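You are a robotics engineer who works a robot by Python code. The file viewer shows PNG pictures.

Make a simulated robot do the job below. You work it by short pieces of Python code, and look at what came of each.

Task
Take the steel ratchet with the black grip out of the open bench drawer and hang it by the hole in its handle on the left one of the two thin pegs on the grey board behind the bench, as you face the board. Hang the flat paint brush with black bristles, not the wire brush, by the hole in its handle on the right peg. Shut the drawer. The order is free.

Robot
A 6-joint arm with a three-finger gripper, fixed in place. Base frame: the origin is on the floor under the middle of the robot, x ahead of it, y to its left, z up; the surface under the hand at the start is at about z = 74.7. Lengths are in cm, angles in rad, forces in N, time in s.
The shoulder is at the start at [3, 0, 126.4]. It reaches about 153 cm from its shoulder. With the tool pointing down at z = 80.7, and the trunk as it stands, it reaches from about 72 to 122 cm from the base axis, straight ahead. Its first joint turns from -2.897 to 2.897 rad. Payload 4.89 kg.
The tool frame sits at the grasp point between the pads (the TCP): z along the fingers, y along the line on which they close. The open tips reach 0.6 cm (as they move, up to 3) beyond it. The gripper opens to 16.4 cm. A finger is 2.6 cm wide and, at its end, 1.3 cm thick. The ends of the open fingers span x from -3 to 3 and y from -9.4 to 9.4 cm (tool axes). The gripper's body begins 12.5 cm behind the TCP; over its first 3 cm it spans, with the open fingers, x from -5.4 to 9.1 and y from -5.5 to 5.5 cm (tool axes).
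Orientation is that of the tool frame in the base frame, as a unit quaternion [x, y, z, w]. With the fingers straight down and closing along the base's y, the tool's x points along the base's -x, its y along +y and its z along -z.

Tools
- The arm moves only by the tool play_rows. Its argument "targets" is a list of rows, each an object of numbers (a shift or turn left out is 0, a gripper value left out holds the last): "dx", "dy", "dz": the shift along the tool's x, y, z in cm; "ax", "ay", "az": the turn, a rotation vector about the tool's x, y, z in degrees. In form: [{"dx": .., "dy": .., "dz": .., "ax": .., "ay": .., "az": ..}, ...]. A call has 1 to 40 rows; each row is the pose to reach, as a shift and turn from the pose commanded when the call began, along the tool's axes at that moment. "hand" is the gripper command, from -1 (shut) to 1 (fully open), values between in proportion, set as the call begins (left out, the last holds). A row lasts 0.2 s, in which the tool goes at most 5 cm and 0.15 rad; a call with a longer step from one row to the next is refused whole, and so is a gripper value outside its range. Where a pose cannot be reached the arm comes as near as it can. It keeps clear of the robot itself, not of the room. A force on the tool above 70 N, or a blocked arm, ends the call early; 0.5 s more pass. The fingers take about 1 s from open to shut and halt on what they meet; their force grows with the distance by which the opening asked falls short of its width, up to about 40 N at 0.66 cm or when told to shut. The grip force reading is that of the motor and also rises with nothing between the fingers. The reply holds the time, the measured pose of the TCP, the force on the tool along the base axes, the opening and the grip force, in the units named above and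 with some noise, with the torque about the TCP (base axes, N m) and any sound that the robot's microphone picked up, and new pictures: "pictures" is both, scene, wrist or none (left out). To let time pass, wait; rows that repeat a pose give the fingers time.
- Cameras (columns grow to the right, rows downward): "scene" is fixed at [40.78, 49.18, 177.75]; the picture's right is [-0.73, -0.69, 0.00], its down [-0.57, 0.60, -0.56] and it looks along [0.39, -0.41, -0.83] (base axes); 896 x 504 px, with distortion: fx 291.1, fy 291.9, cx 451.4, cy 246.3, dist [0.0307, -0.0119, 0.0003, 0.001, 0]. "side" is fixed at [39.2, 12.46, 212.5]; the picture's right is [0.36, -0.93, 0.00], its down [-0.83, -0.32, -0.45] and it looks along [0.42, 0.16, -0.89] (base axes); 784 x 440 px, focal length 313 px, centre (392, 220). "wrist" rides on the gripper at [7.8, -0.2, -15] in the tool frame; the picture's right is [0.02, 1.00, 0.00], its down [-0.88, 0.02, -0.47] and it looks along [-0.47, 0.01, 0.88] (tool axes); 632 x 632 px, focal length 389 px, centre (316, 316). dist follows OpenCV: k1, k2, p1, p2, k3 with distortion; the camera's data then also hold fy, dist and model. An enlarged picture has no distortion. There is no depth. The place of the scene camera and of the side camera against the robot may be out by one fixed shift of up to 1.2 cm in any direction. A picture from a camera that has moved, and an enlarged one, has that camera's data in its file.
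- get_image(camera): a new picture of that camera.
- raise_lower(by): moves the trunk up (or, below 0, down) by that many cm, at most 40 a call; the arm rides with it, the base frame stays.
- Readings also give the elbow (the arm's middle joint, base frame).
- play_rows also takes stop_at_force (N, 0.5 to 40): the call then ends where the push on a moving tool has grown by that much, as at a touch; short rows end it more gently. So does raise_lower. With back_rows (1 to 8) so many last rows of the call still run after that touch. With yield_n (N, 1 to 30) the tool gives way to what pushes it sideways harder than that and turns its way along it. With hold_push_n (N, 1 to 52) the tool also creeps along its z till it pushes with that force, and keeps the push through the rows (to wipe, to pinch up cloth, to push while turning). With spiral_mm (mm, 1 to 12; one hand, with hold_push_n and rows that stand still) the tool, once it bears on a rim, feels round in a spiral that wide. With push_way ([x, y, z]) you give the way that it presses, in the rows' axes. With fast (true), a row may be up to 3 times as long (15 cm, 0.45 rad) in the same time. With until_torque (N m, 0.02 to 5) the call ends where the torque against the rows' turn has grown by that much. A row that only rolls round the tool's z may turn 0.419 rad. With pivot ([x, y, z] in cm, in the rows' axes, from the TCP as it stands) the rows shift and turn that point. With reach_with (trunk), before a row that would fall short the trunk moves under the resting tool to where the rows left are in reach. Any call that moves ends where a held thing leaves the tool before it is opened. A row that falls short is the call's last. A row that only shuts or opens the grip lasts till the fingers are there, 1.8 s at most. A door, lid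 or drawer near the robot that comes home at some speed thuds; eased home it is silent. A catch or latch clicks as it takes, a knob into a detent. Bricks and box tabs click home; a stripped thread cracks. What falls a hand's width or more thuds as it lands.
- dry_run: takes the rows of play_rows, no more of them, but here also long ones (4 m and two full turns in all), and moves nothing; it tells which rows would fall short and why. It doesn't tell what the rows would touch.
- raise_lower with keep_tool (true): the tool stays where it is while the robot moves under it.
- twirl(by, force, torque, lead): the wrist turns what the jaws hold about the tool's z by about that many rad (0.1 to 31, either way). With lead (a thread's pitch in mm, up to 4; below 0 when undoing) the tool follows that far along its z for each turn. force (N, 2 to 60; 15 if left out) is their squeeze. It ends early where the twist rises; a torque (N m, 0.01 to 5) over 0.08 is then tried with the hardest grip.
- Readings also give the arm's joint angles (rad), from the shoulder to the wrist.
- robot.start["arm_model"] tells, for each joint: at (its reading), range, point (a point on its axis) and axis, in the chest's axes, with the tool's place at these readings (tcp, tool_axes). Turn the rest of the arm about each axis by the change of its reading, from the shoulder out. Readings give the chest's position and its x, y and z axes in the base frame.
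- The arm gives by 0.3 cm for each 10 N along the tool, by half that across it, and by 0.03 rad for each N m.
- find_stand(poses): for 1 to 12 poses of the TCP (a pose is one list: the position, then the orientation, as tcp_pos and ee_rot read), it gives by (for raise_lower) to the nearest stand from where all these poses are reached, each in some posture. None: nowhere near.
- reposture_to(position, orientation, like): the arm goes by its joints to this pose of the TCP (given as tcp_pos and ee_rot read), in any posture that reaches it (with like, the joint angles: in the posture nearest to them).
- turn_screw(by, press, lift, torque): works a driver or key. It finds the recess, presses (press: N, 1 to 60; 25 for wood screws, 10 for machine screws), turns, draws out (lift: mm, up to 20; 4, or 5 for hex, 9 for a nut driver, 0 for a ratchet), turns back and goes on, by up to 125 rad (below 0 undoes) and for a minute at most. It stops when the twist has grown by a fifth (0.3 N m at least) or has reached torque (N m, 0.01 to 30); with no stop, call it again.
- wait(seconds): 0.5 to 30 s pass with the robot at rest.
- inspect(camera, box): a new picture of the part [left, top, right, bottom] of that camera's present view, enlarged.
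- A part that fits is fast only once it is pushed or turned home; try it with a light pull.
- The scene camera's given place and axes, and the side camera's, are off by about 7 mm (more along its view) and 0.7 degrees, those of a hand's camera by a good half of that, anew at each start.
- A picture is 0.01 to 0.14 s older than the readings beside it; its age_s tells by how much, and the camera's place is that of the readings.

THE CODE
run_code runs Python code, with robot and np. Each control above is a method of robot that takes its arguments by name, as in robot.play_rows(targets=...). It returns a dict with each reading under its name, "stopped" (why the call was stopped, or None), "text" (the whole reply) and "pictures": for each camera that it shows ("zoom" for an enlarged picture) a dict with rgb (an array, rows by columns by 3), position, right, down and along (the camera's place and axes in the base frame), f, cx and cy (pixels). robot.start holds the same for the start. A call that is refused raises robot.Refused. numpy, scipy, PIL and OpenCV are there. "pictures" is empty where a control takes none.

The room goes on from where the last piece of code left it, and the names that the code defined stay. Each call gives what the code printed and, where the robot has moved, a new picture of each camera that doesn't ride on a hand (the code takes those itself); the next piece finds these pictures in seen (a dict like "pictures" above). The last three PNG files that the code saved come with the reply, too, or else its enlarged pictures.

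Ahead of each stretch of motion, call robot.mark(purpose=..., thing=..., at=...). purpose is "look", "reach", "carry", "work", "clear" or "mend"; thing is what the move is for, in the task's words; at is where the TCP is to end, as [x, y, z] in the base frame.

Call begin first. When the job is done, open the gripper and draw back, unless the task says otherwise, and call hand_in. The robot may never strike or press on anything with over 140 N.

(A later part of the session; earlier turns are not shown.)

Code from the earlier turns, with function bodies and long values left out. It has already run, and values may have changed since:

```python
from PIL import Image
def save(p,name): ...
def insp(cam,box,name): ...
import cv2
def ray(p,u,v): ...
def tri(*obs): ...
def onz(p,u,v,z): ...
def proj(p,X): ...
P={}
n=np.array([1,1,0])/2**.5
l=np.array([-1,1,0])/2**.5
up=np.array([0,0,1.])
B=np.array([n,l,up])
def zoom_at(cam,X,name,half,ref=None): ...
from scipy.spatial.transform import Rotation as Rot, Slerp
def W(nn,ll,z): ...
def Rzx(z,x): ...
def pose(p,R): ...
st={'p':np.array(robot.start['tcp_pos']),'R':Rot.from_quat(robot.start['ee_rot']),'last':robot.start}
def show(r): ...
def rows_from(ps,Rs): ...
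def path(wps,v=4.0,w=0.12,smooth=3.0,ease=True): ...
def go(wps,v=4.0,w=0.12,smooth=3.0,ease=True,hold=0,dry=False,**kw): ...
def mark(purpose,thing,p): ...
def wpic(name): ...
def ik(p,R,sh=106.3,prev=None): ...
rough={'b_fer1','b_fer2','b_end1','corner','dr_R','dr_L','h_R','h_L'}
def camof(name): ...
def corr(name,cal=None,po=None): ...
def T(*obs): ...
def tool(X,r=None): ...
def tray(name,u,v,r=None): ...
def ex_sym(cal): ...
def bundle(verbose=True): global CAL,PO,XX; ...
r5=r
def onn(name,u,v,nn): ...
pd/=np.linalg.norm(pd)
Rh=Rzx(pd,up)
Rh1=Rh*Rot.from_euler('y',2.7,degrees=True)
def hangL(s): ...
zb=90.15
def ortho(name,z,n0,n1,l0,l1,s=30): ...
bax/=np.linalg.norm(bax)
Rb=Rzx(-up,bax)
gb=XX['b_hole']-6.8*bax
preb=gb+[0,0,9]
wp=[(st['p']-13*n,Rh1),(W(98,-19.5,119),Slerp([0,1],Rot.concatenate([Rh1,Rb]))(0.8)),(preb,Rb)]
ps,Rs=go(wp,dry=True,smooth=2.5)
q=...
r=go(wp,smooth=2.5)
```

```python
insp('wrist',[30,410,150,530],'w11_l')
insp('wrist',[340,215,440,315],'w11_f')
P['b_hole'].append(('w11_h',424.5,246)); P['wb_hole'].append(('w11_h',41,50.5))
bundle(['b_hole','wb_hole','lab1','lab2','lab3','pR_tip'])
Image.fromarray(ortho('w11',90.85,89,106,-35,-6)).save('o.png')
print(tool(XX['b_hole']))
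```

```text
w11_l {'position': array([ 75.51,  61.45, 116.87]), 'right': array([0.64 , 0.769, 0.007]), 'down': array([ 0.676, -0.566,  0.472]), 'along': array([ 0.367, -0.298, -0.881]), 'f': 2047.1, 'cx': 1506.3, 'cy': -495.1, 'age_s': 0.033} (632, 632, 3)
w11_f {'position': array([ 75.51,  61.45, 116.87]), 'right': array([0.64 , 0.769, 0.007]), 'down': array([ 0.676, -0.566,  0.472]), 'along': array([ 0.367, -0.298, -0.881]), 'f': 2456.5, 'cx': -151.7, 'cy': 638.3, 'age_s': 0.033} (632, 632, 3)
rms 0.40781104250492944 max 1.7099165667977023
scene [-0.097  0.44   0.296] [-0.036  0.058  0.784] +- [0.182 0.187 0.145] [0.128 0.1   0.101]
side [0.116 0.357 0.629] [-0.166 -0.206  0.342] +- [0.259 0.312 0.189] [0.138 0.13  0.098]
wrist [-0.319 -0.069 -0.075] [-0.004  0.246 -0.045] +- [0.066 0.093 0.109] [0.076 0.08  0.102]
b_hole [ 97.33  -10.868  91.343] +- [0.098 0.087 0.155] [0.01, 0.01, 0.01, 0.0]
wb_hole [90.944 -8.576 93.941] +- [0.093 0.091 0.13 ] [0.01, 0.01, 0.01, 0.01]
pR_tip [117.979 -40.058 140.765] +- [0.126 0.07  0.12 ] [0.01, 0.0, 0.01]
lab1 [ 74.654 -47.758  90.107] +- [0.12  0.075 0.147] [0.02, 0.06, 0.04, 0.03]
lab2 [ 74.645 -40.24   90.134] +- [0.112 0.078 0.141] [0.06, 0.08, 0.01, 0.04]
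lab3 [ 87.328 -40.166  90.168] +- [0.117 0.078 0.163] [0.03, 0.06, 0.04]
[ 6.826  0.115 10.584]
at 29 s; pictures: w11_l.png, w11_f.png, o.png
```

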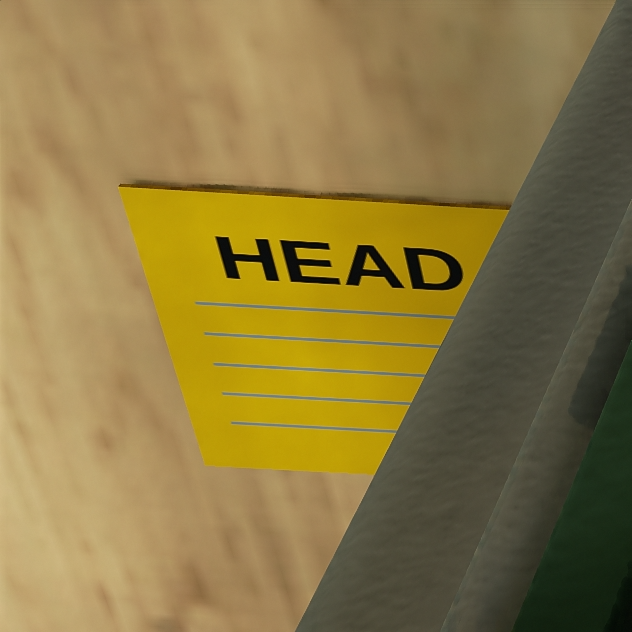

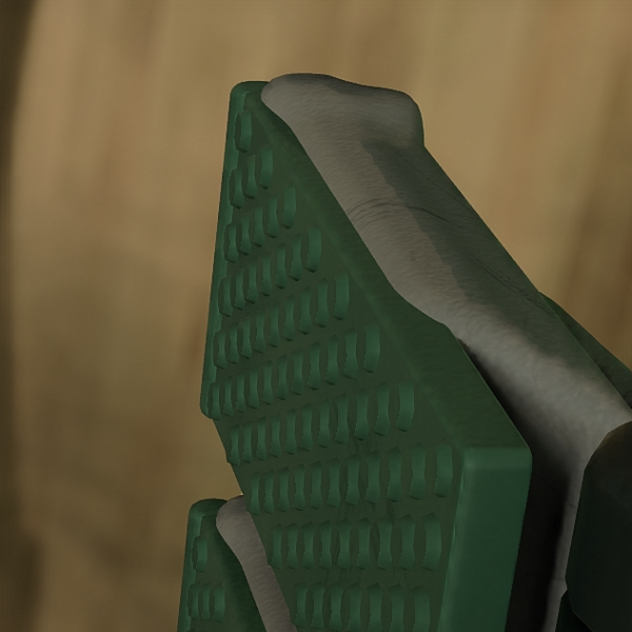

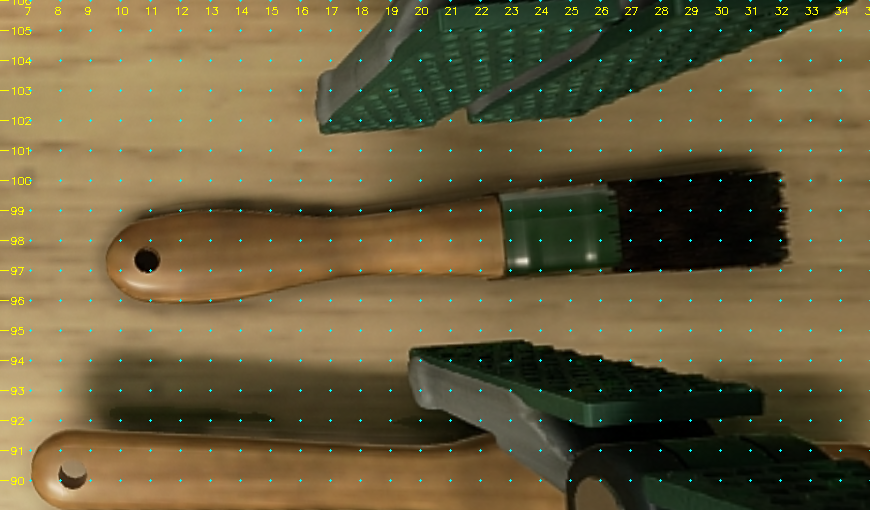

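```python
P['lab2'].append(('w11_l',118.5,186.5)); P['lab1'].append(('w11_l',206,465))
P['f1']=[('w11_f',231,85),('sc_11',368,312)];P['f2']=[('w11_f',200,413),('sc_11',377.5,255)];P['f3']=[('w11_f',190,502),('sc_11',380,238)]
bundle(['b_hole','lab1','lab2','lab3','pR_tip','f1','f2','f3'])
for k in ('f1','f2','f3'): print(tool(XX[k]), XX[k][2]-st['p'][2])
```

```text
rms 0.41286334106679407 max 1.714685366009996
scene [-0.099  0.432  0.297] [-0.041  0.06   0.786] +- [0.181 0.177 0.135] [0.12  0.099 0.091]
side [0.132 0.331 0.635] [-0.179 -0.214  0.337] +- [0.25  0.306 0.184] [0.136 0.121 0.091]
wrist [-0.315 -0.074 -0.082] [-0.014  0.245 -0.067] +- [0.064 0.076 0.106] [0.071 0.068 0.091]
b_hole [ 97.33  -10.865  91.336] +- [0.092 0.08  0.129] [0.01, 0.01, 0.0, 0.01]
pR_tip [117.962 -40.052 140.777] +- [0.123 0.067 0.108] [0.01, 0.0, 0.01]
lab1 [ 74.664 -47.767  90.121] +- [0.096 0.062 0.097] [0.02, 0.06, 0.05, 0.03, 0.02]
lab2 [ 74.636 -40.219  90.106] +- [0.094 0.065 0.095] [0.04, 0.09, 0.0, 0.04, 0.04]
lab3 [ 87.324 -40.162  90.174] +- [0.11  0.07  0.152] [0.03, 0.06, 0.04]
f1 [ 99.915 -14.499  99.205] +- [0.118 0.071 0.229] [0.0, 0.0]
f2 [100.132 -17.131  99.093] +- [0.123 0.07  0.202] [0.01, 0.01]
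f3 [100.175 -17.896  99.105] +- [0.122 0.07  0.191] [0.0, 0.0]
[3.025 2.483 2.735] -2.8951188072875595
[0.384 2.521 2.848] -3.0067842124998805
[-0.382  2.512  2.836] -2.994894552441309
at 29 s; pictures: none, as the robot has not moved
```

```python
bax=W(97.33,-10.87,0)-W(98.75,-32,0);bax/=np.linalg.norm(bax)
Rb=Rzx(-up,bax); gb=XX['b_hole']-6.9*bax; gb[2]=93.2
mark('reach','flat paint brush with black bristles',gb)
r=go([(gb,Rb)],v=2.2)
if not r['stopped'] and abs(r['ft_force'][2])<6:
    r=robot.play_rows(targets=[{}],hand=-1); st['last']=r; r12=r; show(r)
wpic('w12'); insp('wrist',[260,60,390,190],'w12_h');zoom_at('scene',st['p']-2*up,'sc_12',42);
```

```text
7 rows; cmd [ 97.793 -17.749  93.2  ]
stopped None | nlz [ 97.68  -17.706  93.19 ] z [-0.001  0.002 -1.   ] x [-0.07   0.998  0.002]
time_s: 30.7
tcp_pos: [81.59, 56.55, 93.19]
ee_rot: [0.35, 0.937, 0.0, -0.001]
ft_force: [-0.6, -0.6, -0.1]
moment: [0.05, -0.02, 0.0]
gripper_width: 4.96
gripper_force: 0.1
joint angles: [-0.623, 0.731, 0.0, 2.098, 0.002, 1.573, 1.339]
elbow: [35.14, 23.12, 150.44]
joints allow a turn about the tool's z of: [1.571, -4.363]
trunk travel left (down, up): [-11.1, 27.9]
chest position: [0.09, 0.01, 106.36]
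chest axes: [[1.0, 0.0, 0.0002], [0.0, 1.0, 0.0001], [-0.0002, -0.0001, 1.0]]
stopped None | nlz [ 97.722 -17.72   93.16 ] z [-0.001  0.002 -1.   ] x [-0.07   0.998  0.002]
time_s: 31.8
tcp_pos: [81.63, 56.57, 93.16]
ee_rot: [0.35, 0.937, 0.0, -0.001]
ft_force: [0.0, -0.1, 0.3]
mean force: [-0.3, 0.19, -0.05]
moment: [0.02, 0.02, 0.01]
gripper_width: 2.56
gripper_force: 40.2
joint angles: [-0.623, 0.733, 0.0, 2.098, 0.002, 1.573, 1.339]
elbow: [35.29, 23.1, 150.48]
joints allow a turn about the tool's z of: [1.571, -4.363]
trunk travel left (down, up): [-11.1, 27.9]
chest position: [0.11, 0.02, 106.36]
chest axes: [[1.0, 0.0, 0.0], [0.0, 1.0, 0.0], [0.0, 0.0, 1.0]]
w12_h {'position': array([ 75.67,  61.54, 108.16]), 'right': array([ 0.639,  0.769, -0.002]), 'down': array([ 0.679, -0.563,  0.471]), 'along': array([ 0.361, -0.302, -0.882]), 'f': 1889.6, 'cx': 272.2, 'cy': 1244.6, 'age_s': 0.036} (632, 632, 3)
at 32 s; pictures: scene, side, w12.png, w12_h.png, sc_12.png
```

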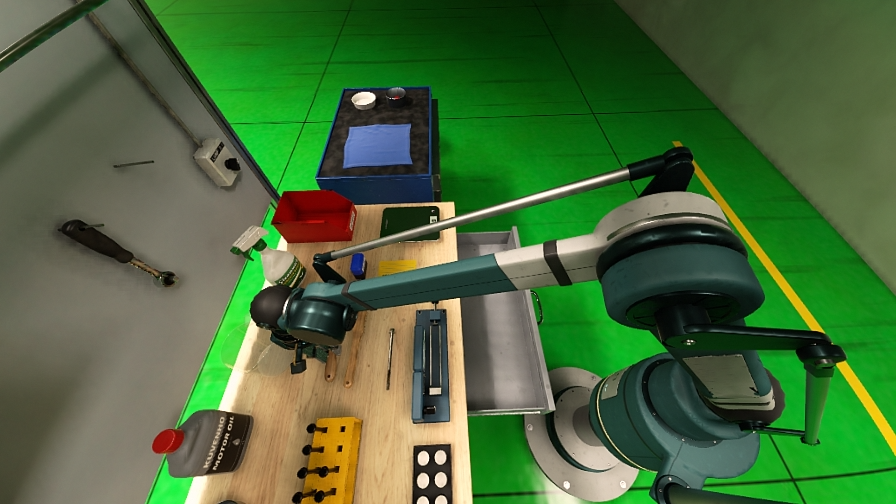

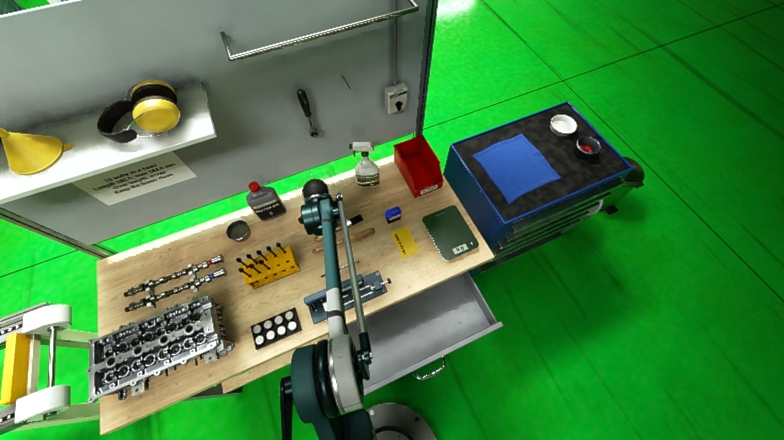

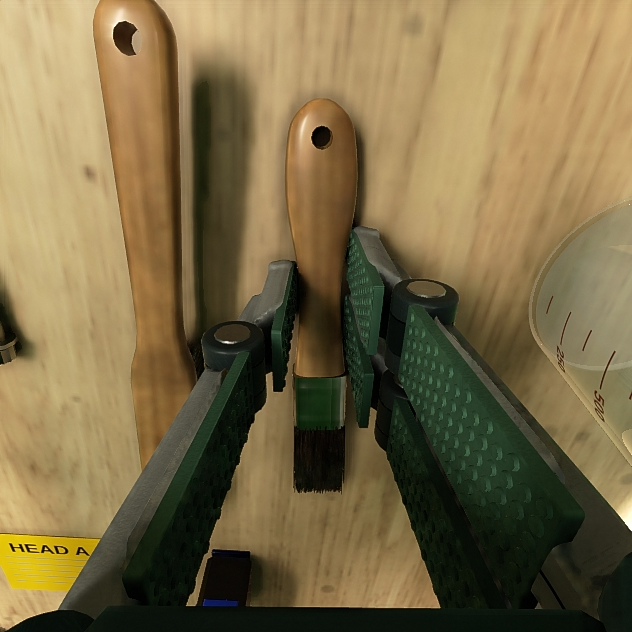

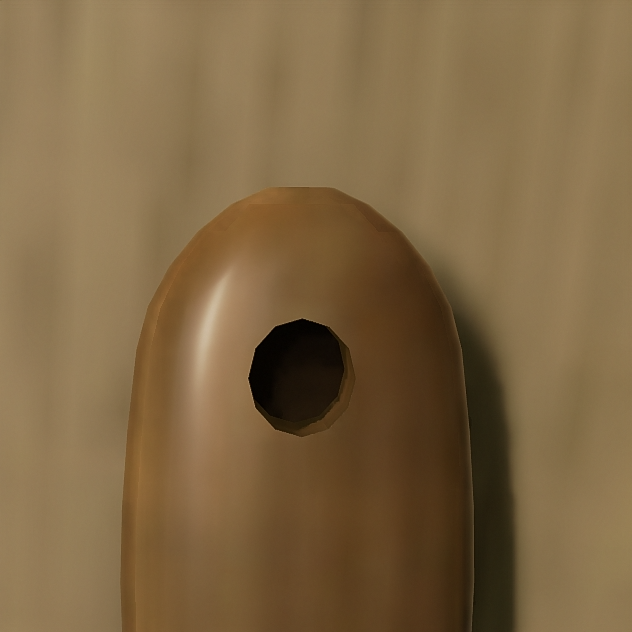

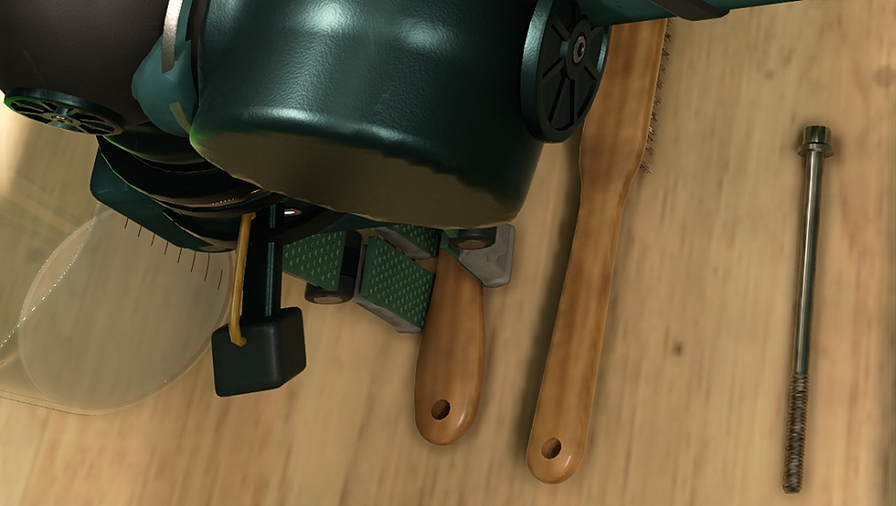

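```python
zoom_at('scene',W(110,-42,108),'sc_sb',45);zoom_at('side',W(110,-42,106),'sd_sb',35)
print(B@T(('sc',250,234),('sd',362,146))[0])
o,d=tray('w12_h',302,378); hb=o+d*(93.18-91.34-o[2])/d[2]; print(hb)
tipR=XX['pR_tip'].copy()
preR=tipR-Rh.apply(hb+[0,0,1.3+2.5])
wp=[(st['p']+[0,0,16]-1*n,Rb),(W(99,-30,131),Slerp([0,1],Rot.concatenate([Rb,Rh]))(0.7)),(preR,Rh)]
ps,Rs=go(wp,dry=True,v=3.5,w=0.11)
q=ik(st['p'],st['R'])[0]
for p,R in zip(ps,Rs):
    q=ik(p,R,prev=q); print(B@p,B@(p+R.apply([-14.5,0,2.5])),q)
```

```text
[113.241 -40.029 117.984]
[ 6.836 -0.175  1.84 ]
26 every row is in reach
[ 97.723 -17.749  94.316] [ 98.695 -32.217  91.816] [-0.623  0.722  2.082  0.     1.571  1.342]
[ 97.583 -17.749  96.548] [ 98.556 -32.217  94.048] [-0.623  0.701  2.052  0.     1.571  1.341]
[ 97.374 -17.75   99.895] [ 98.346 -32.217  97.395] [-0.623  0.672  2.006  0.     1.571  1.341]
[ 97.167 -17.756 103.243] [ 98.133 -32.223 100.737] [-0.622  0.645  1.959  0.001  1.57   1.341]
[ 96.983 -17.844 106.591] [ 97.869 -32.301 104.004] [-0.619  0.62   1.911  0.007  1.566  1.344]
[ 96.937 -18.385 109.859] [ 97.336 -32.765 106.768] [-0.6    0.589  1.869  0.049  1.538  1.365]
[ 97.069 -19.273 111.878] [ 96.718 -33.443 107.933] [-0.571  0.561  1.853  0.117  1.492  1.399]
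[ 97.227 -20.16  113.489] [ 96.192 -34.022 108.665] [-0.542  0.536  1.845  0.185  1.446  1.43 ]
[ 97.387 -21.048 115.07 ] [ 95.741 -34.505 109.352] [-0.514  0.512  1.84   0.252  1.4    1.459]
[ 97.547 -21.935 116.649] [ 95.37  -34.896 110.033] [-0.487  0.489  1.838  0.32   1.354  1.486]
[ 97.707 -22.823 118.229] [ 95.085 -35.202 110.719] [-0.461  0.467  1.838  0.388  1.307  1.513]
[ 97.867 -23.711 119.808] [ 94.891 -35.427 111.419] [-0.436  0.445  1.841  0.456  1.259  1.539]
[ 98.027 -24.598 121.388] [ 94.792 -35.58  112.145] [-0.414  0.424  1.846  0.523  1.211  1.564]
[ 98.187 -25.486 122.967] [ 94.791 -35.669 112.904] [-0.393  0.404  1.852  0.591  1.162  1.588]
[ 98.347 -26.374 124.547] [ 94.889 -35.703 113.707] [-0.374  0.385  1.86   0.657  1.112  1.613]
[ 98.507 -27.261 126.127] [ 95.087 -35.692 114.562] [-0.357  0.367  1.869  0.724  1.06   1.637]
[ 98.672 -28.152 127.703] [ 95.391 -35.646 115.474] [-0.343  0.35   1.879  0.789  1.005  1.661]
[ 98.923 -29.078 129.238] [ 95.879 -35.612 116.411] [-0.332  0.336  1.89   0.855  0.948  1.684]
[ 99.612 -30.19  130.556] [ 96.9   -35.749 117.205] [-0.323  0.332  1.902  0.919  0.888  1.707]
[101.099 -31.642 131.479] [ 98.811 -36.222 117.684] [-0.319  0.345  1.916  0.983  0.825  1.729]
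[103.108 -33.315 132.144] [101.331 -36.923 117.99 ] [-0.318  0.369  1.93   1.047  0.757  1.75 ]
[105.237 -35.04  132.748] [104.054 -37.693 118.324] [-0.32   0.398  1.943  1.112  0.686  1.768]
[107.377 -36.769 133.348] [106.861 -38.496 118.745] [-0.325  0.428  1.953  1.18   0.612  1.781]
[109.517 -38.498 133.948] [109.737 -39.337 119.26 ] [-0.332  0.46   1.96   1.254  0.535  1.787]
[110.944 -39.651 134.348] [111.687 -39.925 119.656] [-0.338  0.482  1.963  1.308  0.482  1.785]
[111.657 -40.228 134.548] [112.671 -40.227 119.869] [-0.341  0.493  1.964  1.338  0.455  1.781]
at 32 s; pictures: scene, side, sc_sb.png, sd_sb.png
```

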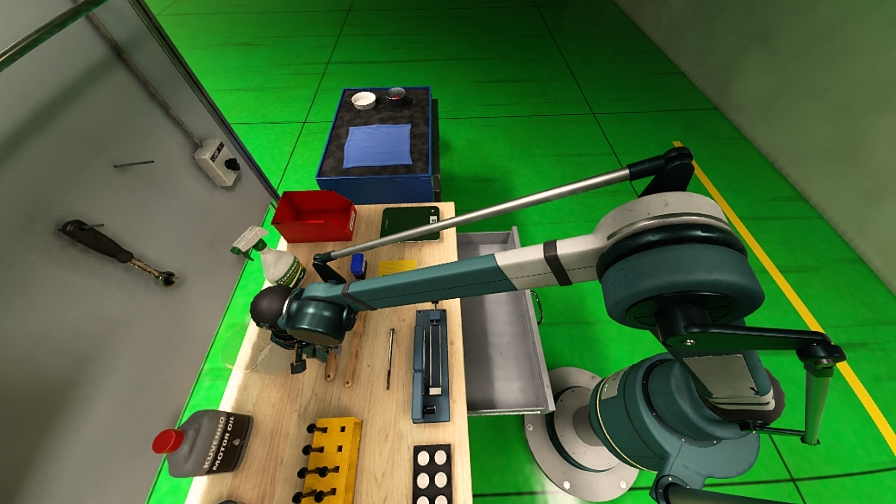

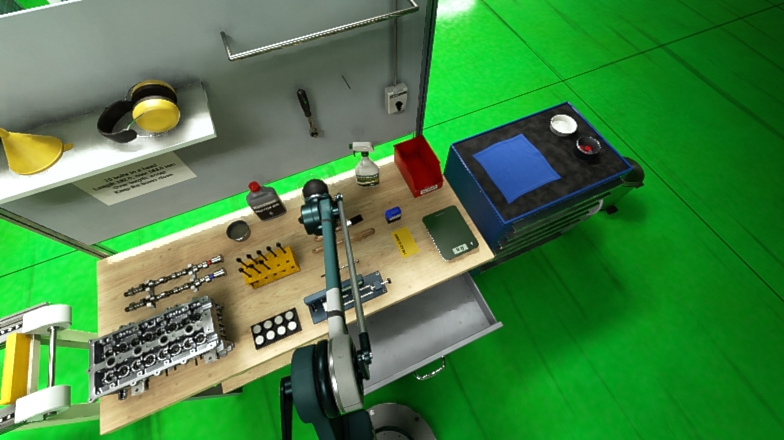

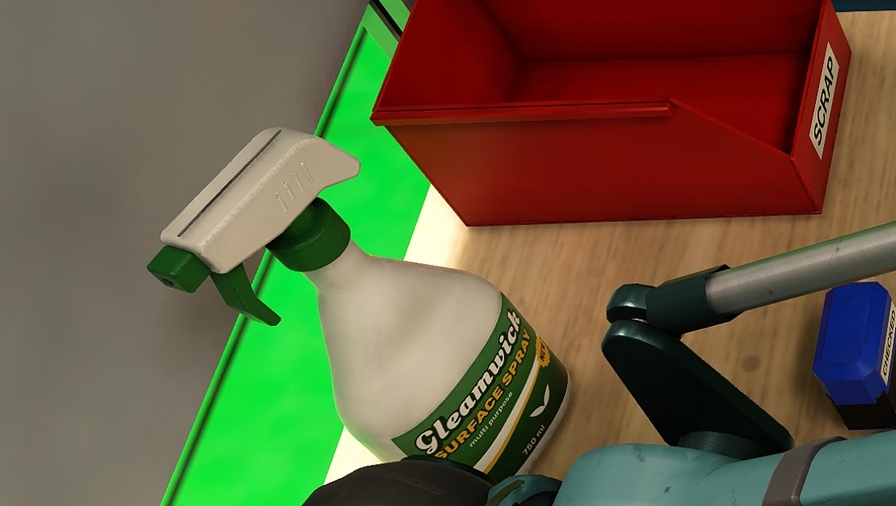

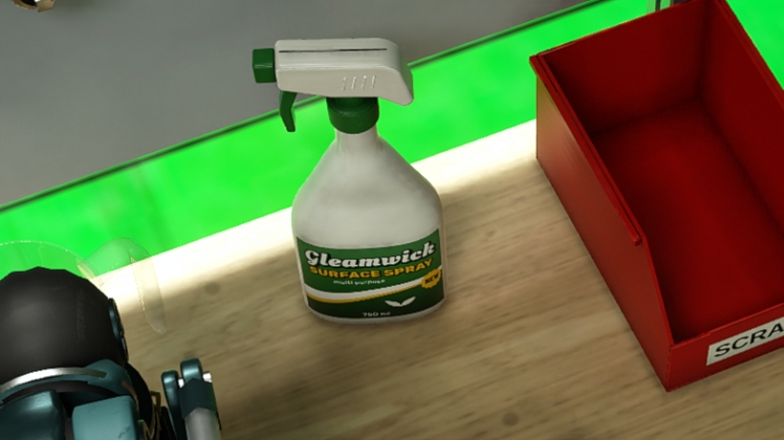

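```python
for a,b in ((('sc_sb',178,235),('sd_sb',279,51)),(('sc_sb',280,130),('sd_sb',387,48.5))):
    X,e=T(a,b);print(B@X,e)
o,d=tray('w12',318,492); print(o+d*(1.9-o[2])/d[2])
```

```text
[116.268 -37.401 117.15 ] [0.0, 0.0]
[114.134 -43.649 116.647] [0.0, 0.0]
[-14.218   0.242   1.9  ]
at 32 s; pictures: none, as the robot has not moved
```

```python
Rh2=Rh*Rot.from_euler('z',1.1,degrees=True); print(B@Rh2.apply([21.05,-0.417,0]))
preR=tipR-Rh2.apply(hb+[0,0,1.3+2.5])
wp=[(st['p']+[0,0,16]-1*n,Rb),(W(99,-30,133),Slerp([0,1],Rot.concatenate([Rb,Rh2]))(0.7)),(preR,Rh2)]
mark('carry','flat paint brush with black bristles',preR+8.5*pd)
r=go(wp,v=3.5,w=0.11); r13=r
wpic('w13'); insp('wrist',[280,90,370,180],'w13_h'); zoom_at('scene',tipR-2*n-4*up,'sc_13',42)
```

```text
[ 2.138  0.013 20.945]
26 rows; cmd [111.657 -40.096 134.546]
stopped None | nlz [111.702 -40.1   134.7  ] z [ 0.995  0.    -0.101] x [ 0.101 -0.018  0.995]
time_s: 37.5
tcp_pos: [107.34, 50.63, 134.7]
ee_rot: [0.688, 0.278, 0.617, -0.262]
ft_force: [0.1, -0.6, 0.0]
moment: [0.0, 0.0, -0.03]
gripper_width: 2.56
gripper_force: 39.5
joint angles: [-0.342, 0.492, 0.0, 1.963, 1.337, 0.454, 1.799]
elbow: [29.56, 9.51, 158.64]
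joints allow a turn about the tool's z of: [1.222, -4.712]
trunk travel left (down, up): [-11.1, 27.9]
chest position: [0.11, 0.02, 106.36]
chest axes: [[1.0, 0.0, 0.0], [0.0, 1.0, 0.0], [0.0, 0.0, 1.0]]
w13_h {'position': array([ 97.27,  40.55, 143.97]), 'right': array([ 0.708, -0.707,  0.003]), 'down': array([-0.394, -0.399, -0.828]), 'along': array([ 0.586,  0.585, -0.56 ]), 'f': 2729.4, 'cx': 252.8, 'cy': 1587.0, 'age_s': 0.026} (632, 632, 3)
at 37 s; pictures: scene, side, w13.png, w13_h.png, sc_13.png
```

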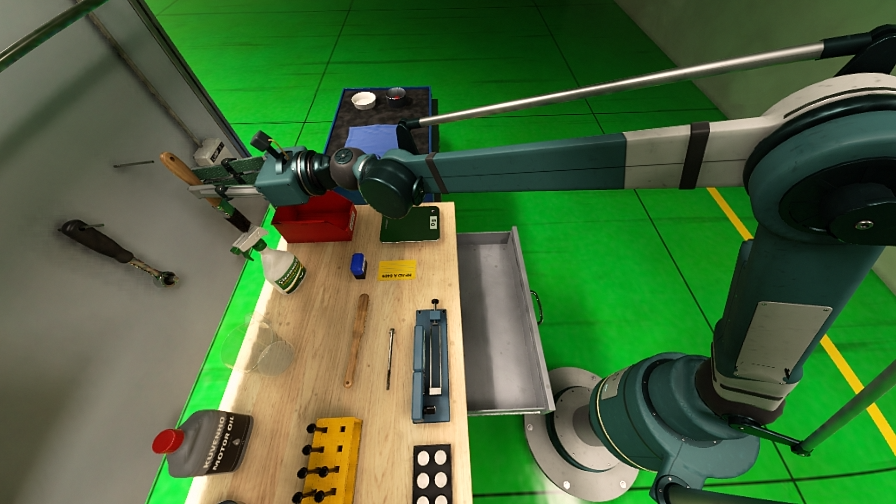

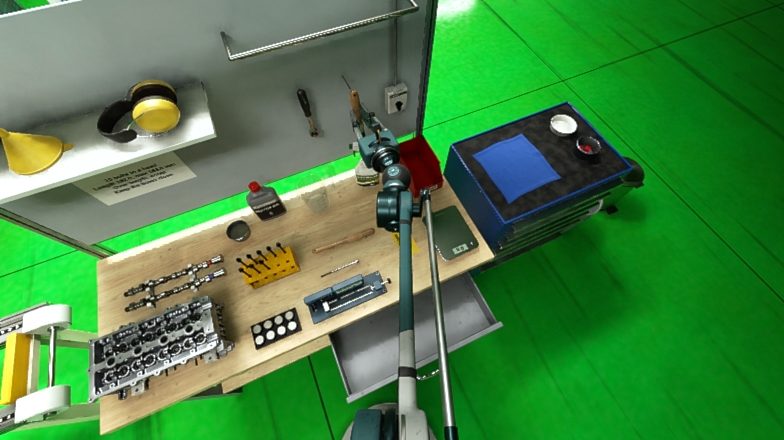

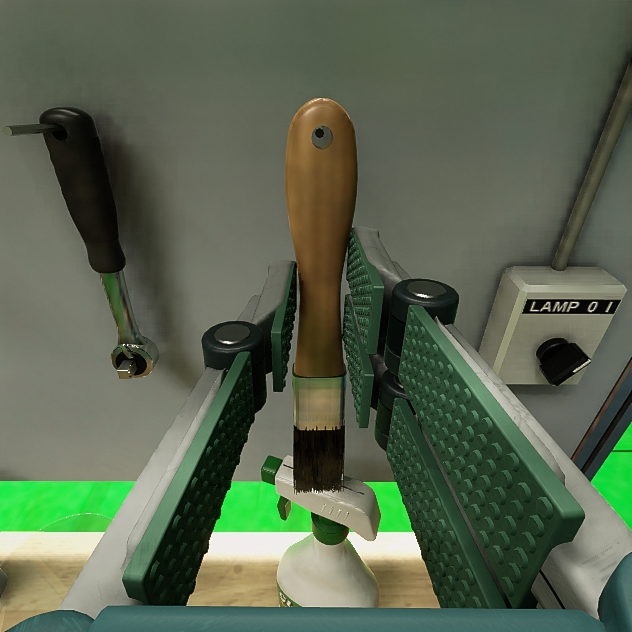

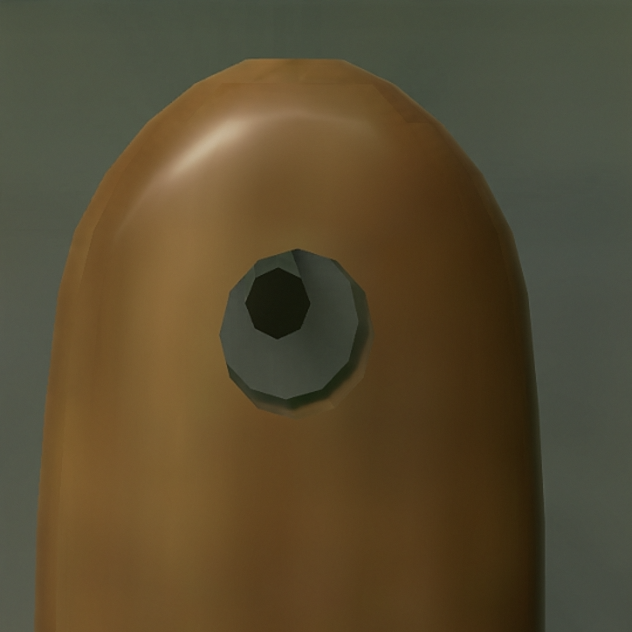

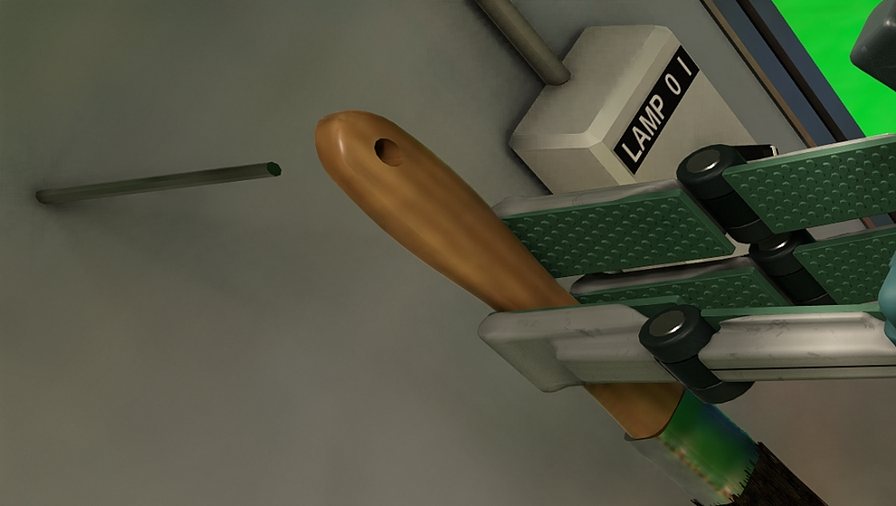

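```python
q=corr('w13_h'); M=Rh2.as_matrix()
def atz(u,v,z):
    o,d=ray(q,u,v); d=M.T@d; return d*(z+15.05)/d[2]
dl=atz(278,303,5.64)-atz(295.5,333,1.84); print('peg off hole axis (tool x,y)',dl[:2])
assert np.abs(dl[:2]).max()<0.2
c=Rh2.apply([dl[0],dl[1],0])
r=go([(st['p']+c+1.5*pd,Rh2),(st['p']+c+7.5*pd,Rh2),(st['p']+c+8.8*pd-0.17*up,Rh2)],v=1.0,smooth=0.3,stop_at_force=5)
wpic('w14'); zoom_at('scene',tipR+2*n-4*up,'sc_14',42);
```

```text
peg off hole axis (tool x,y) [-0.053 -0.056]
11 rows; cmd [120.406 -40.039 133.431]
stopped None | nlz [120.449 -40.178 133.43 ] z [ 0.995 -0.001 -0.096] x [ 0.096 -0.017  0.995]
time_s: 41.5
tcp_pos: [113.58, 56.76, 133.43]
ee_rot: [0.686, 0.277, 0.619, -0.262]
ft_force: [0.1, -0.4, 3.9]
moment: [0.06, -0.11, 0.01]
gripper_width: 2.56
gripper_force: 40.1
joint angles: [-0.382, 0.628, 0.0, 1.906, 1.328, 0.415, 1.81]
elbow: [35.5, 12.98, 154.31]
joints allow a turn about the tool's z of: [1.047, -4.712]
trunk travel left (down, up): [-11.1, 27.9]
chest position: [0.1, 0.01, 106.36]
chest axes: [[1.0, 0.0, 0.0001], [0.0, 1.0, 0.0001], [-0.0001, -0.0001, 1.0]]
at 41 s; pictures: scene, side, w14.png, sc_14.png
```

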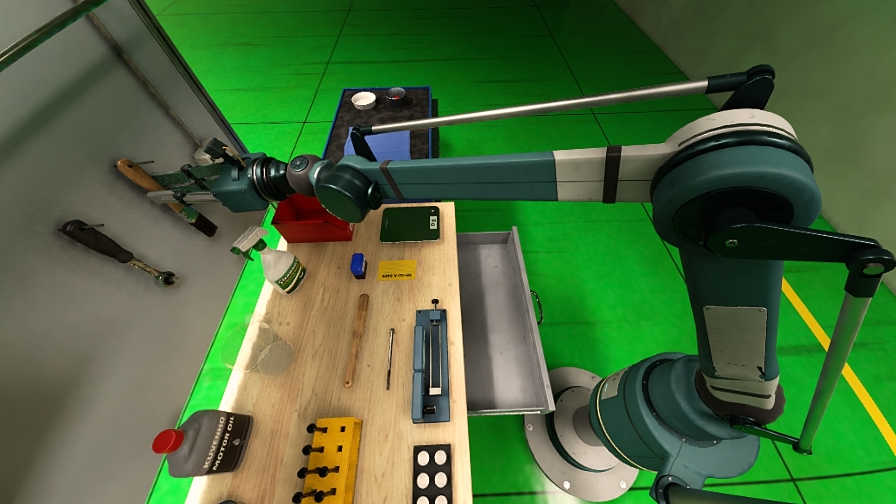

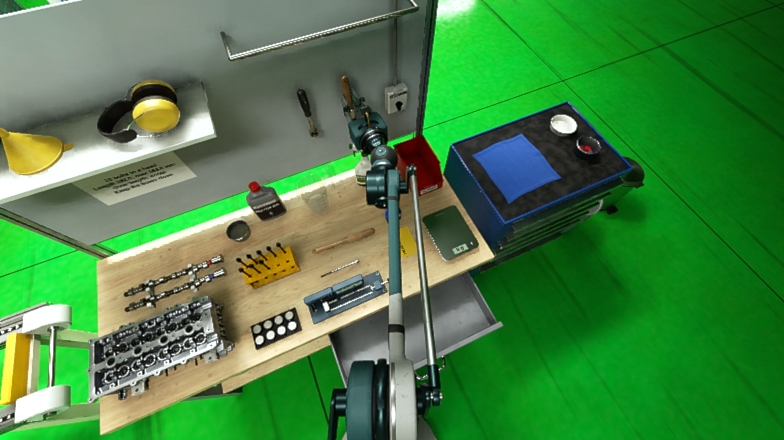

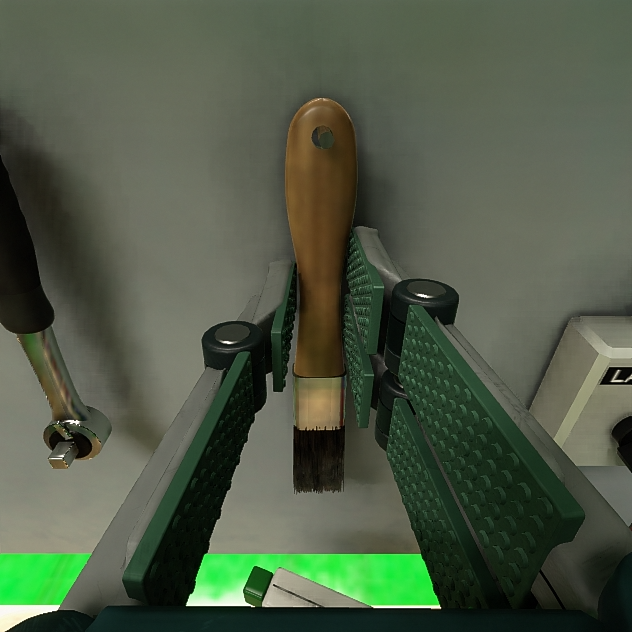

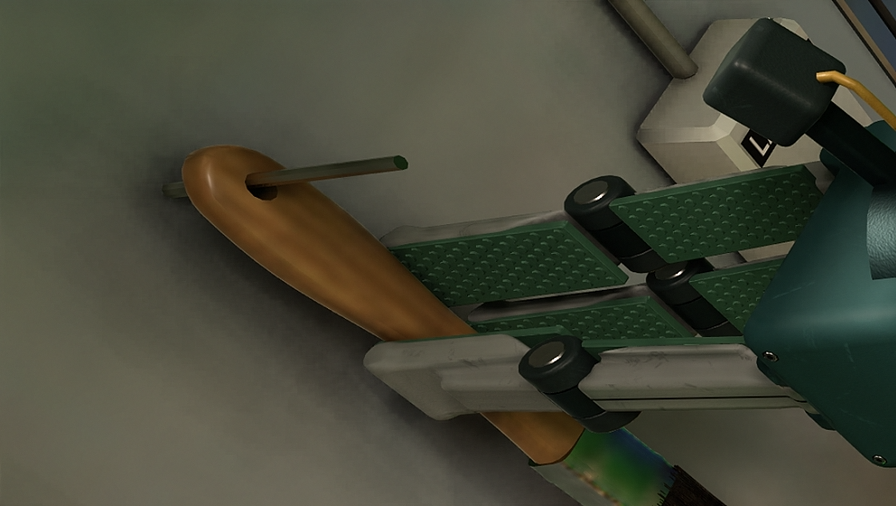

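```python
mark('clear','flat paint brush with black bristles',st['p']-13*n)
r=robot.play_rows(targets=[{}]*2,hand=2*5.0/16.4-1); show(r)
wpic('w15')
zoom_at('scene',W(34,-33,82),'sc_h',42)
ims=[np.hstack([ortho(a,z,26,42,-44,-22,s=20) for a in ('sc_h','w1','sd_d')]) for z in (79,80,81)]
Image.fromarray(np.vstack(ims)).save('o.png')
for k in rough: print(k,B@T(*P[k])[0])
```

```text
stopped None | nlz [120.385 -40.072 133.46 ] z [ 0.995  0.003 -0.101] x [ 0.101 -0.017  0.995]
time_s: 42.4
tcp_pos: [113.46, 56.79, 133.46]
ee_rot: [0.688, 0.279, 0.617, -0.263]
ft_force: [-0.5, -0.4, 0.7]
mean force: [-0.21, -0.48, 1.97]
moment: [0.02, 0.01, 0.04]
gripper_width: 5.0
gripper_force: 0.1
joint angles: [-0.382, 0.627, 0.0, 1.906, 1.319, 0.415, 1.819]
elbow: [35.25, 13.05, 154.62]
joints allow a turn about the tool's z of: [1.047, -4.712]
trunk travel left (down, up): [-11.1, 27.9]
chest position: [0.11, 0.02, 106.36]
chest axes: [[1.0, 0.0, 0.0], [0.0, 1.0, 0.0], [0.0, 0.0, 1.0]]
b_fer2 [ 96.616 -22.514  91.617]
dr_R [ 35.758 -64.703  85.479]
dr_L [35.659 -0.967 85.033]
h_L [ 35.    -26.38   82.449]
b_fer1 [ 99.288 -22.381  91.511]
corner [ 60.273 -74.455  90.167]
h_R [ 34.813 -38.921  80.877]
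b_end1 [100.381 -31.738  91.087]
at 43 s; pictures: scene, side, w15.png, sc_h.png, o.png
```

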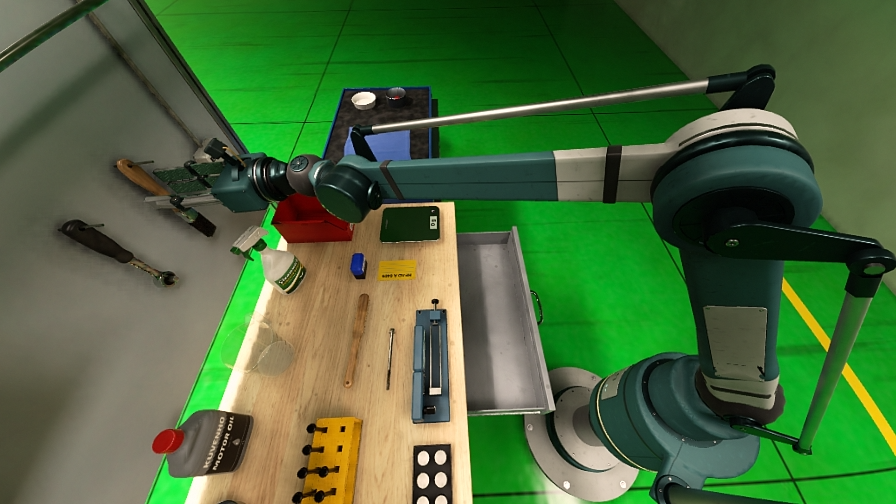

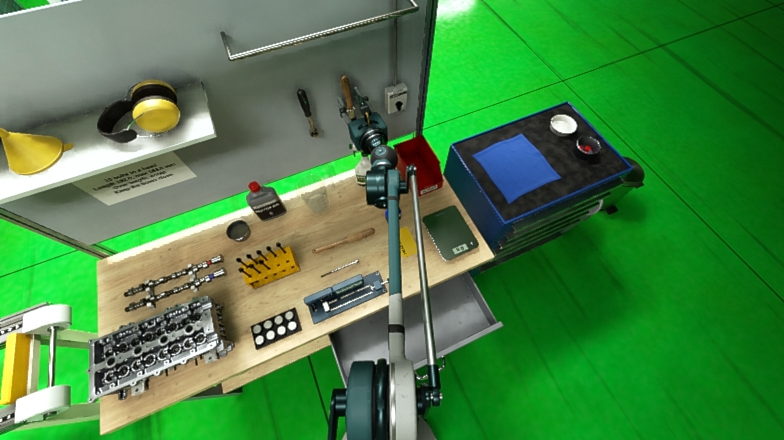

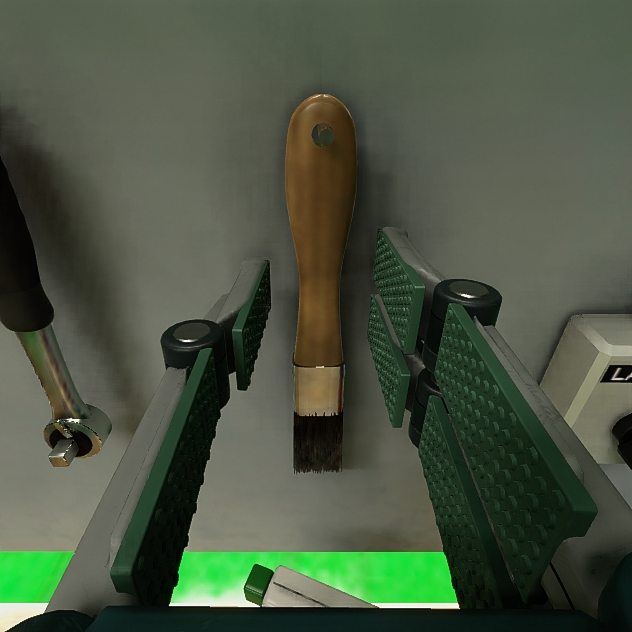

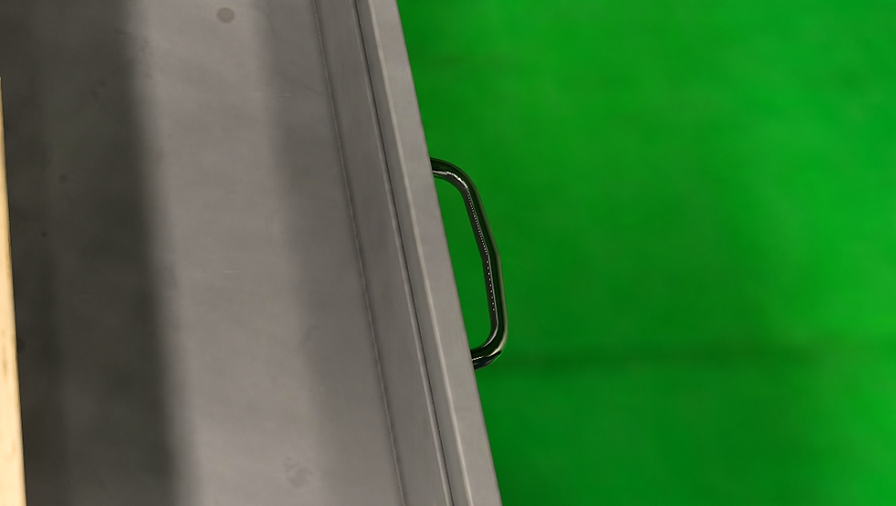

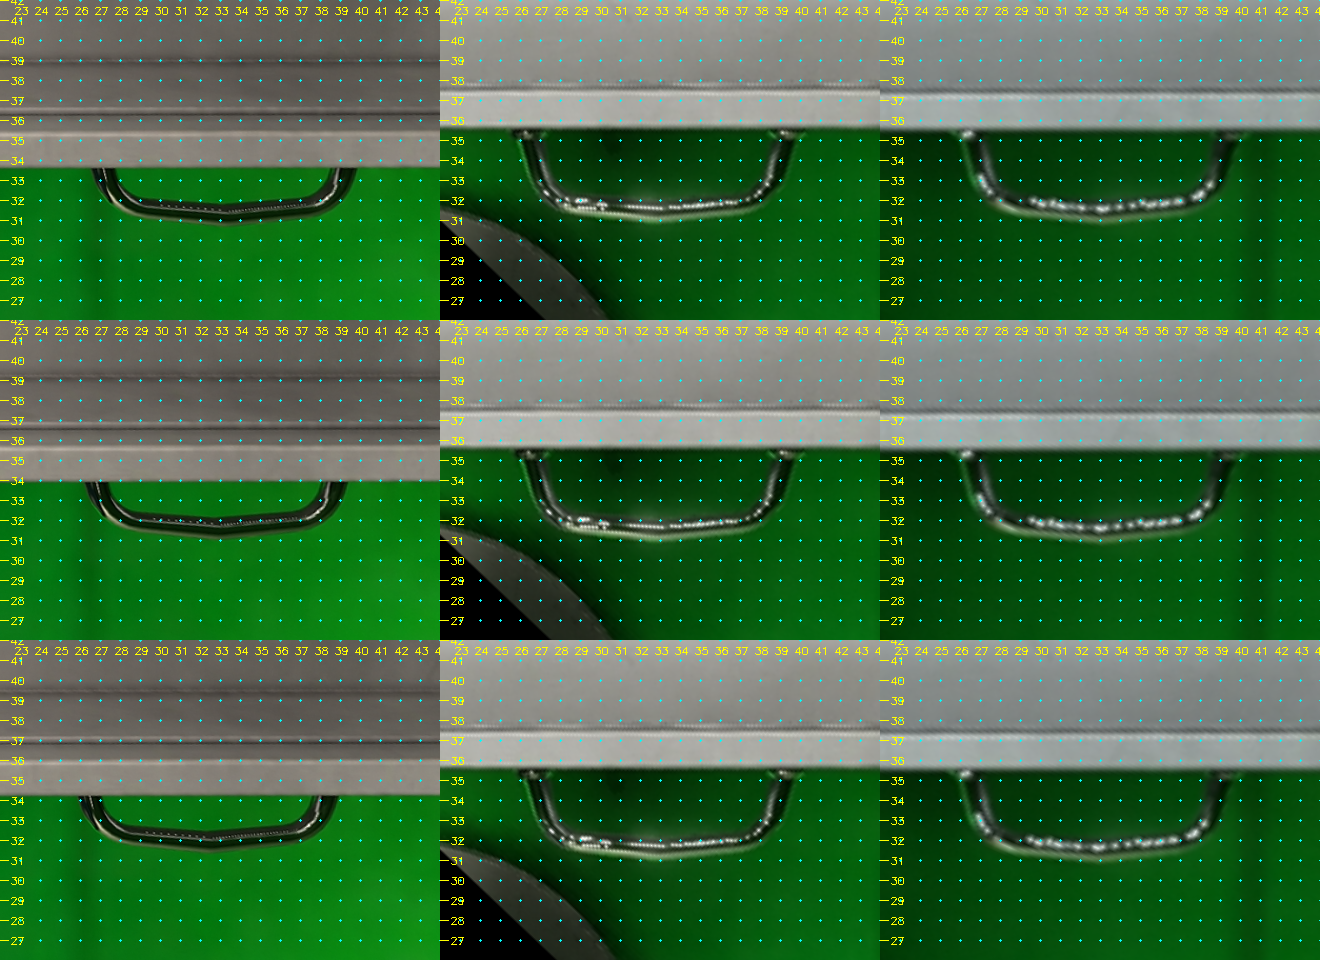

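```python
r=go([(st['p']-12*n+0.5*up,Rh2)],v=4)
def Rd(deg):
    t=np.radians(deg); return Rzx(n*np.sin(t)-up*np.cos(t),l)
ct=np.array([0,1.9,1.2])
def push(nb,deg): return (W(nb,-32.9,79.6)-Rd(deg).apply(ct),Rd(deg))
for deg in (0,-5):
    p0,R0=push(30.0,deg); print(B@p0,ik(p0,R0)[0])
    wp=[(p0+[0,0,22]+3*n,R0),(p0+[0,0,9],R0),(p0,R0)]
    ps,Rs=go(wp,dry=True,v=4.2)
q=ik(st['p'],st['R'])[0]
for p,R in zip(ps,Rs):
    q=ik(p,R,prev=q); print(B@p,q)
```

```text
6 rows; cmd [108.406 -40.039 133.931]
stopped None | nlz [108.477 -40.058 133.94 ] z [ 0.995  0.001 -0.1  ] x [ 0.1   -0.017  0.995]
time_s: 44.9
tcp_pos: [105.03, 48.38, 133.94]
ee_rot: [0.687, 0.278, 0.617, -0.262]
ft_force: [-0.1, 0.0, 0.6]
moment: [0.01, 0.0, -0.01]
gripper_width: 5.0
gripper_force: 0.1
joint angles: [-0.328, 0.452, 0.0, 2.0, 1.347, 0.468, 1.789]
elbow: [27.51, 8.32, 159.68]
joints allow a turn about the tool's z of: [1.222, -4.712]
trunk travel left (down, up): [-11.1, 27.9]
chest position: [0.11, 0.02, 106.36]
chest axes: [[1.0, 0.0, 0.0], [0.0, 1.0, 0.0], [0.0, 0.0, 1.0]]
[ 28.1 -32.9  80.8] [0.084 0.275 2.88  0.    1.571 0.701]
28 every row is in reach
[ 28.212 -32.9    80.961] [ 0.035  0.289  2.861 -0.064  1.63   0.748]
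28 every row is in reach
[107.161 -39.924 133.431] [-0.315  0.437  2.004  1.318  0.503  1.795]
[104.671 -39.694 132.432] [-0.294  0.411  2.014  1.27   0.57   1.794]
[100.936 -39.348 130.934] [-0.261  0.375  2.024  1.207  0.67   1.779]
[ 97.201 -39.003 129.435] [-0.23   0.341  2.031  1.15   0.766  1.754]
[ 93.466 -38.657 127.937] [-0.2    0.309  2.036  1.096  0.86   1.723]
[ 89.731 -38.312 126.439] [-0.172  0.279  2.039  1.043  0.95   1.685]
[ 85.996 -37.966 124.94 ] [-0.146  0.251  2.04   0.988  1.035  1.644]
[ 82.261 -37.621 123.442] [-0.122  0.223  2.041  0.932  1.115  1.599]
[ 78.526 -37.276 121.943] [-0.1    0.197  2.041  0.874  1.19   1.551]
[ 74.791 -36.93  120.445] [-0.081  0.17   2.043  0.814  1.259  1.5  ]
[ 71.056 -36.585 118.946] [-0.064  0.144  2.045  0.751  1.322  1.446]
[ 67.321 -36.239 117.448] [-0.05   0.118  2.048  0.685  1.379  1.391]
[ 63.586 -35.894 115.949] [-0.038  0.091  2.053  0.616  1.431  1.333]
[ 59.851 -35.549 114.451] [-0.029  0.064  2.06   0.545  1.476  1.274]
[ 56.116 -35.203 112.952] [-0.022  0.037  2.069  0.471  1.515  1.214]
[ 52.381 -34.858 111.454] [-0.016  0.008  2.081  0.395  1.548  1.153]
[ 48.646 -34.512 109.955] [-0.013 -0.022  2.095  0.317  1.576  1.091]
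[ 44.911 -34.167 108.457] [-0.011 -0.052  2.112  0.238  1.598  1.028]
[ 41.176 -33.821 106.959] [-0.011 -0.084  2.132  0.157  1.614  0.965]
[ 37.445 -33.477 105.45 ] [-0.012 -0.116  2.155  0.076  1.626  0.903]
[ 33.816 -33.148 103.717] [-0.012 -0.144  2.187 -0.002  1.632  0.842]
[ 31.112 -32.941 100.801] [-0.006 -0.14   2.255 -0.052  1.633  0.797]
[ 29.851 -32.902  96.972] [ 0.008 -0.091  2.358 -0.062  1.632  0.776]
[ 28.973 -32.9    93.03 ] [ 0.022 -0.022  2.473 -0.063  1.631  0.761]
[ 28.392 -32.9    89.035] [ 0.032  0.066  2.598 -0.064  1.63   0.751]
[ 28.226 -32.9    85.   ] [ 0.035  0.172  2.729 -0.064  1.63   0.748]
[ 28.213 -32.9    82.307] [ 0.035  0.249  2.817 -0.064  1.63   0.748]
[ 28.212 -32.9    80.961] [ 0.035  0.289  2.861 -0.064  1.63   0.748]
at 46 s; pictures: scene, side
```

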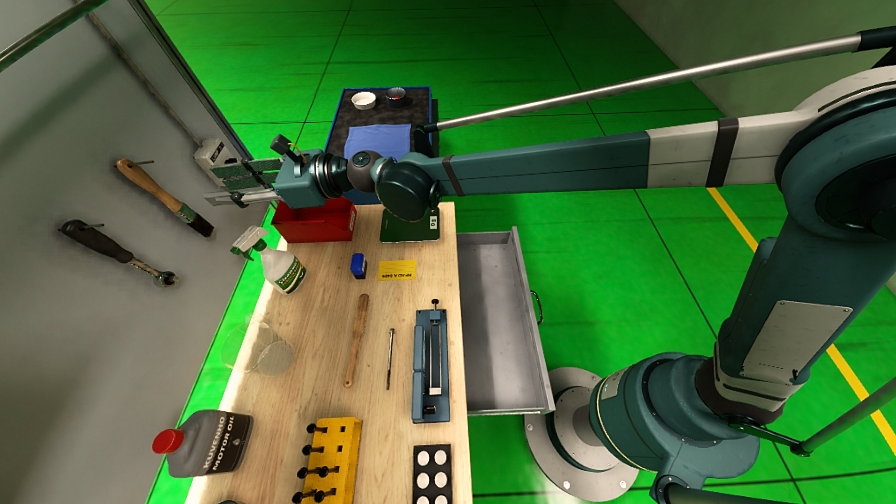

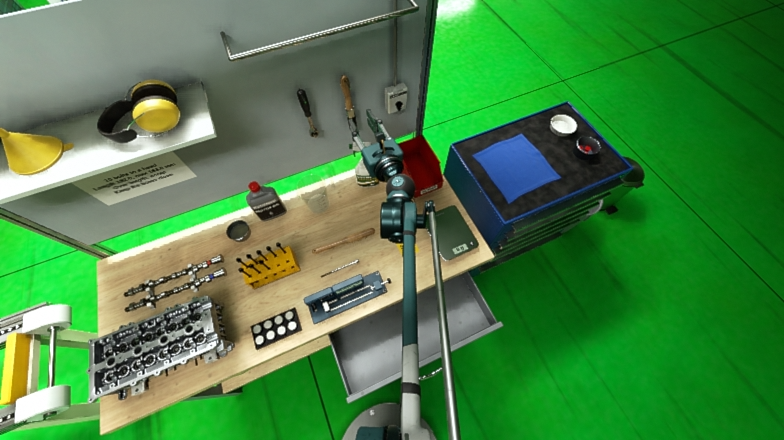

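```python
p0,R0=push(30.0,0)
wp=[(p0+[0,0,22]+3*n,R0),(p0+[0,0,9],R0),(p0,R0)]
mark('reach','bench drawer',p0)
r=go(wp,v=4.2,hand=-1)
wpic('w16'); zoom_at('scene',W(32,-33,82),'sc_16',42)
wp=[push(40,8),push(53,22)]
go(wp,v=2.0,dry=True); go([push(40,8),push(53,22),push(62,25)],v=2.0,dry=True);
```

```text
28 rows; cmd [ 28.1 -32.9  80.8]
stopped None | nlz [ 27.966 -32.845  80.93 ] z [ 0.  0. -1.] x [0. 1. 0.]
time_s: 51.6
tcp_pos: [43.0, -3.45, 80.93]
ee_rot: [0.383, 0.924, 0.0, 0.0]
ft_force: [0.2, 0.1, 1.0]
moment: [0.0, 0.05, -0.01]
gripper_width: 0.0
gripper_force: 31.0
joint angles: [0.086, 0.274, 0.0, 2.882, 0.0, 1.571, 0.702]
elbow: [19.18, -1.31, 163.39]
joints allow a turn about the tool's z of: [2.269, -3.665]
trunk travel left (down, up): [-11.1, 27.9]
chest position: [0.12, 0.02, 106.36]
chest axes: [[1.0, 0.0, -0.0001], [0.0, 1.0, 0.0], [0.0001, 0.0, 1.0]]
14 every row is in reach
18 every row is in reach
at 52 s; pictures: scene, side, w16.png, sc_16.png
```

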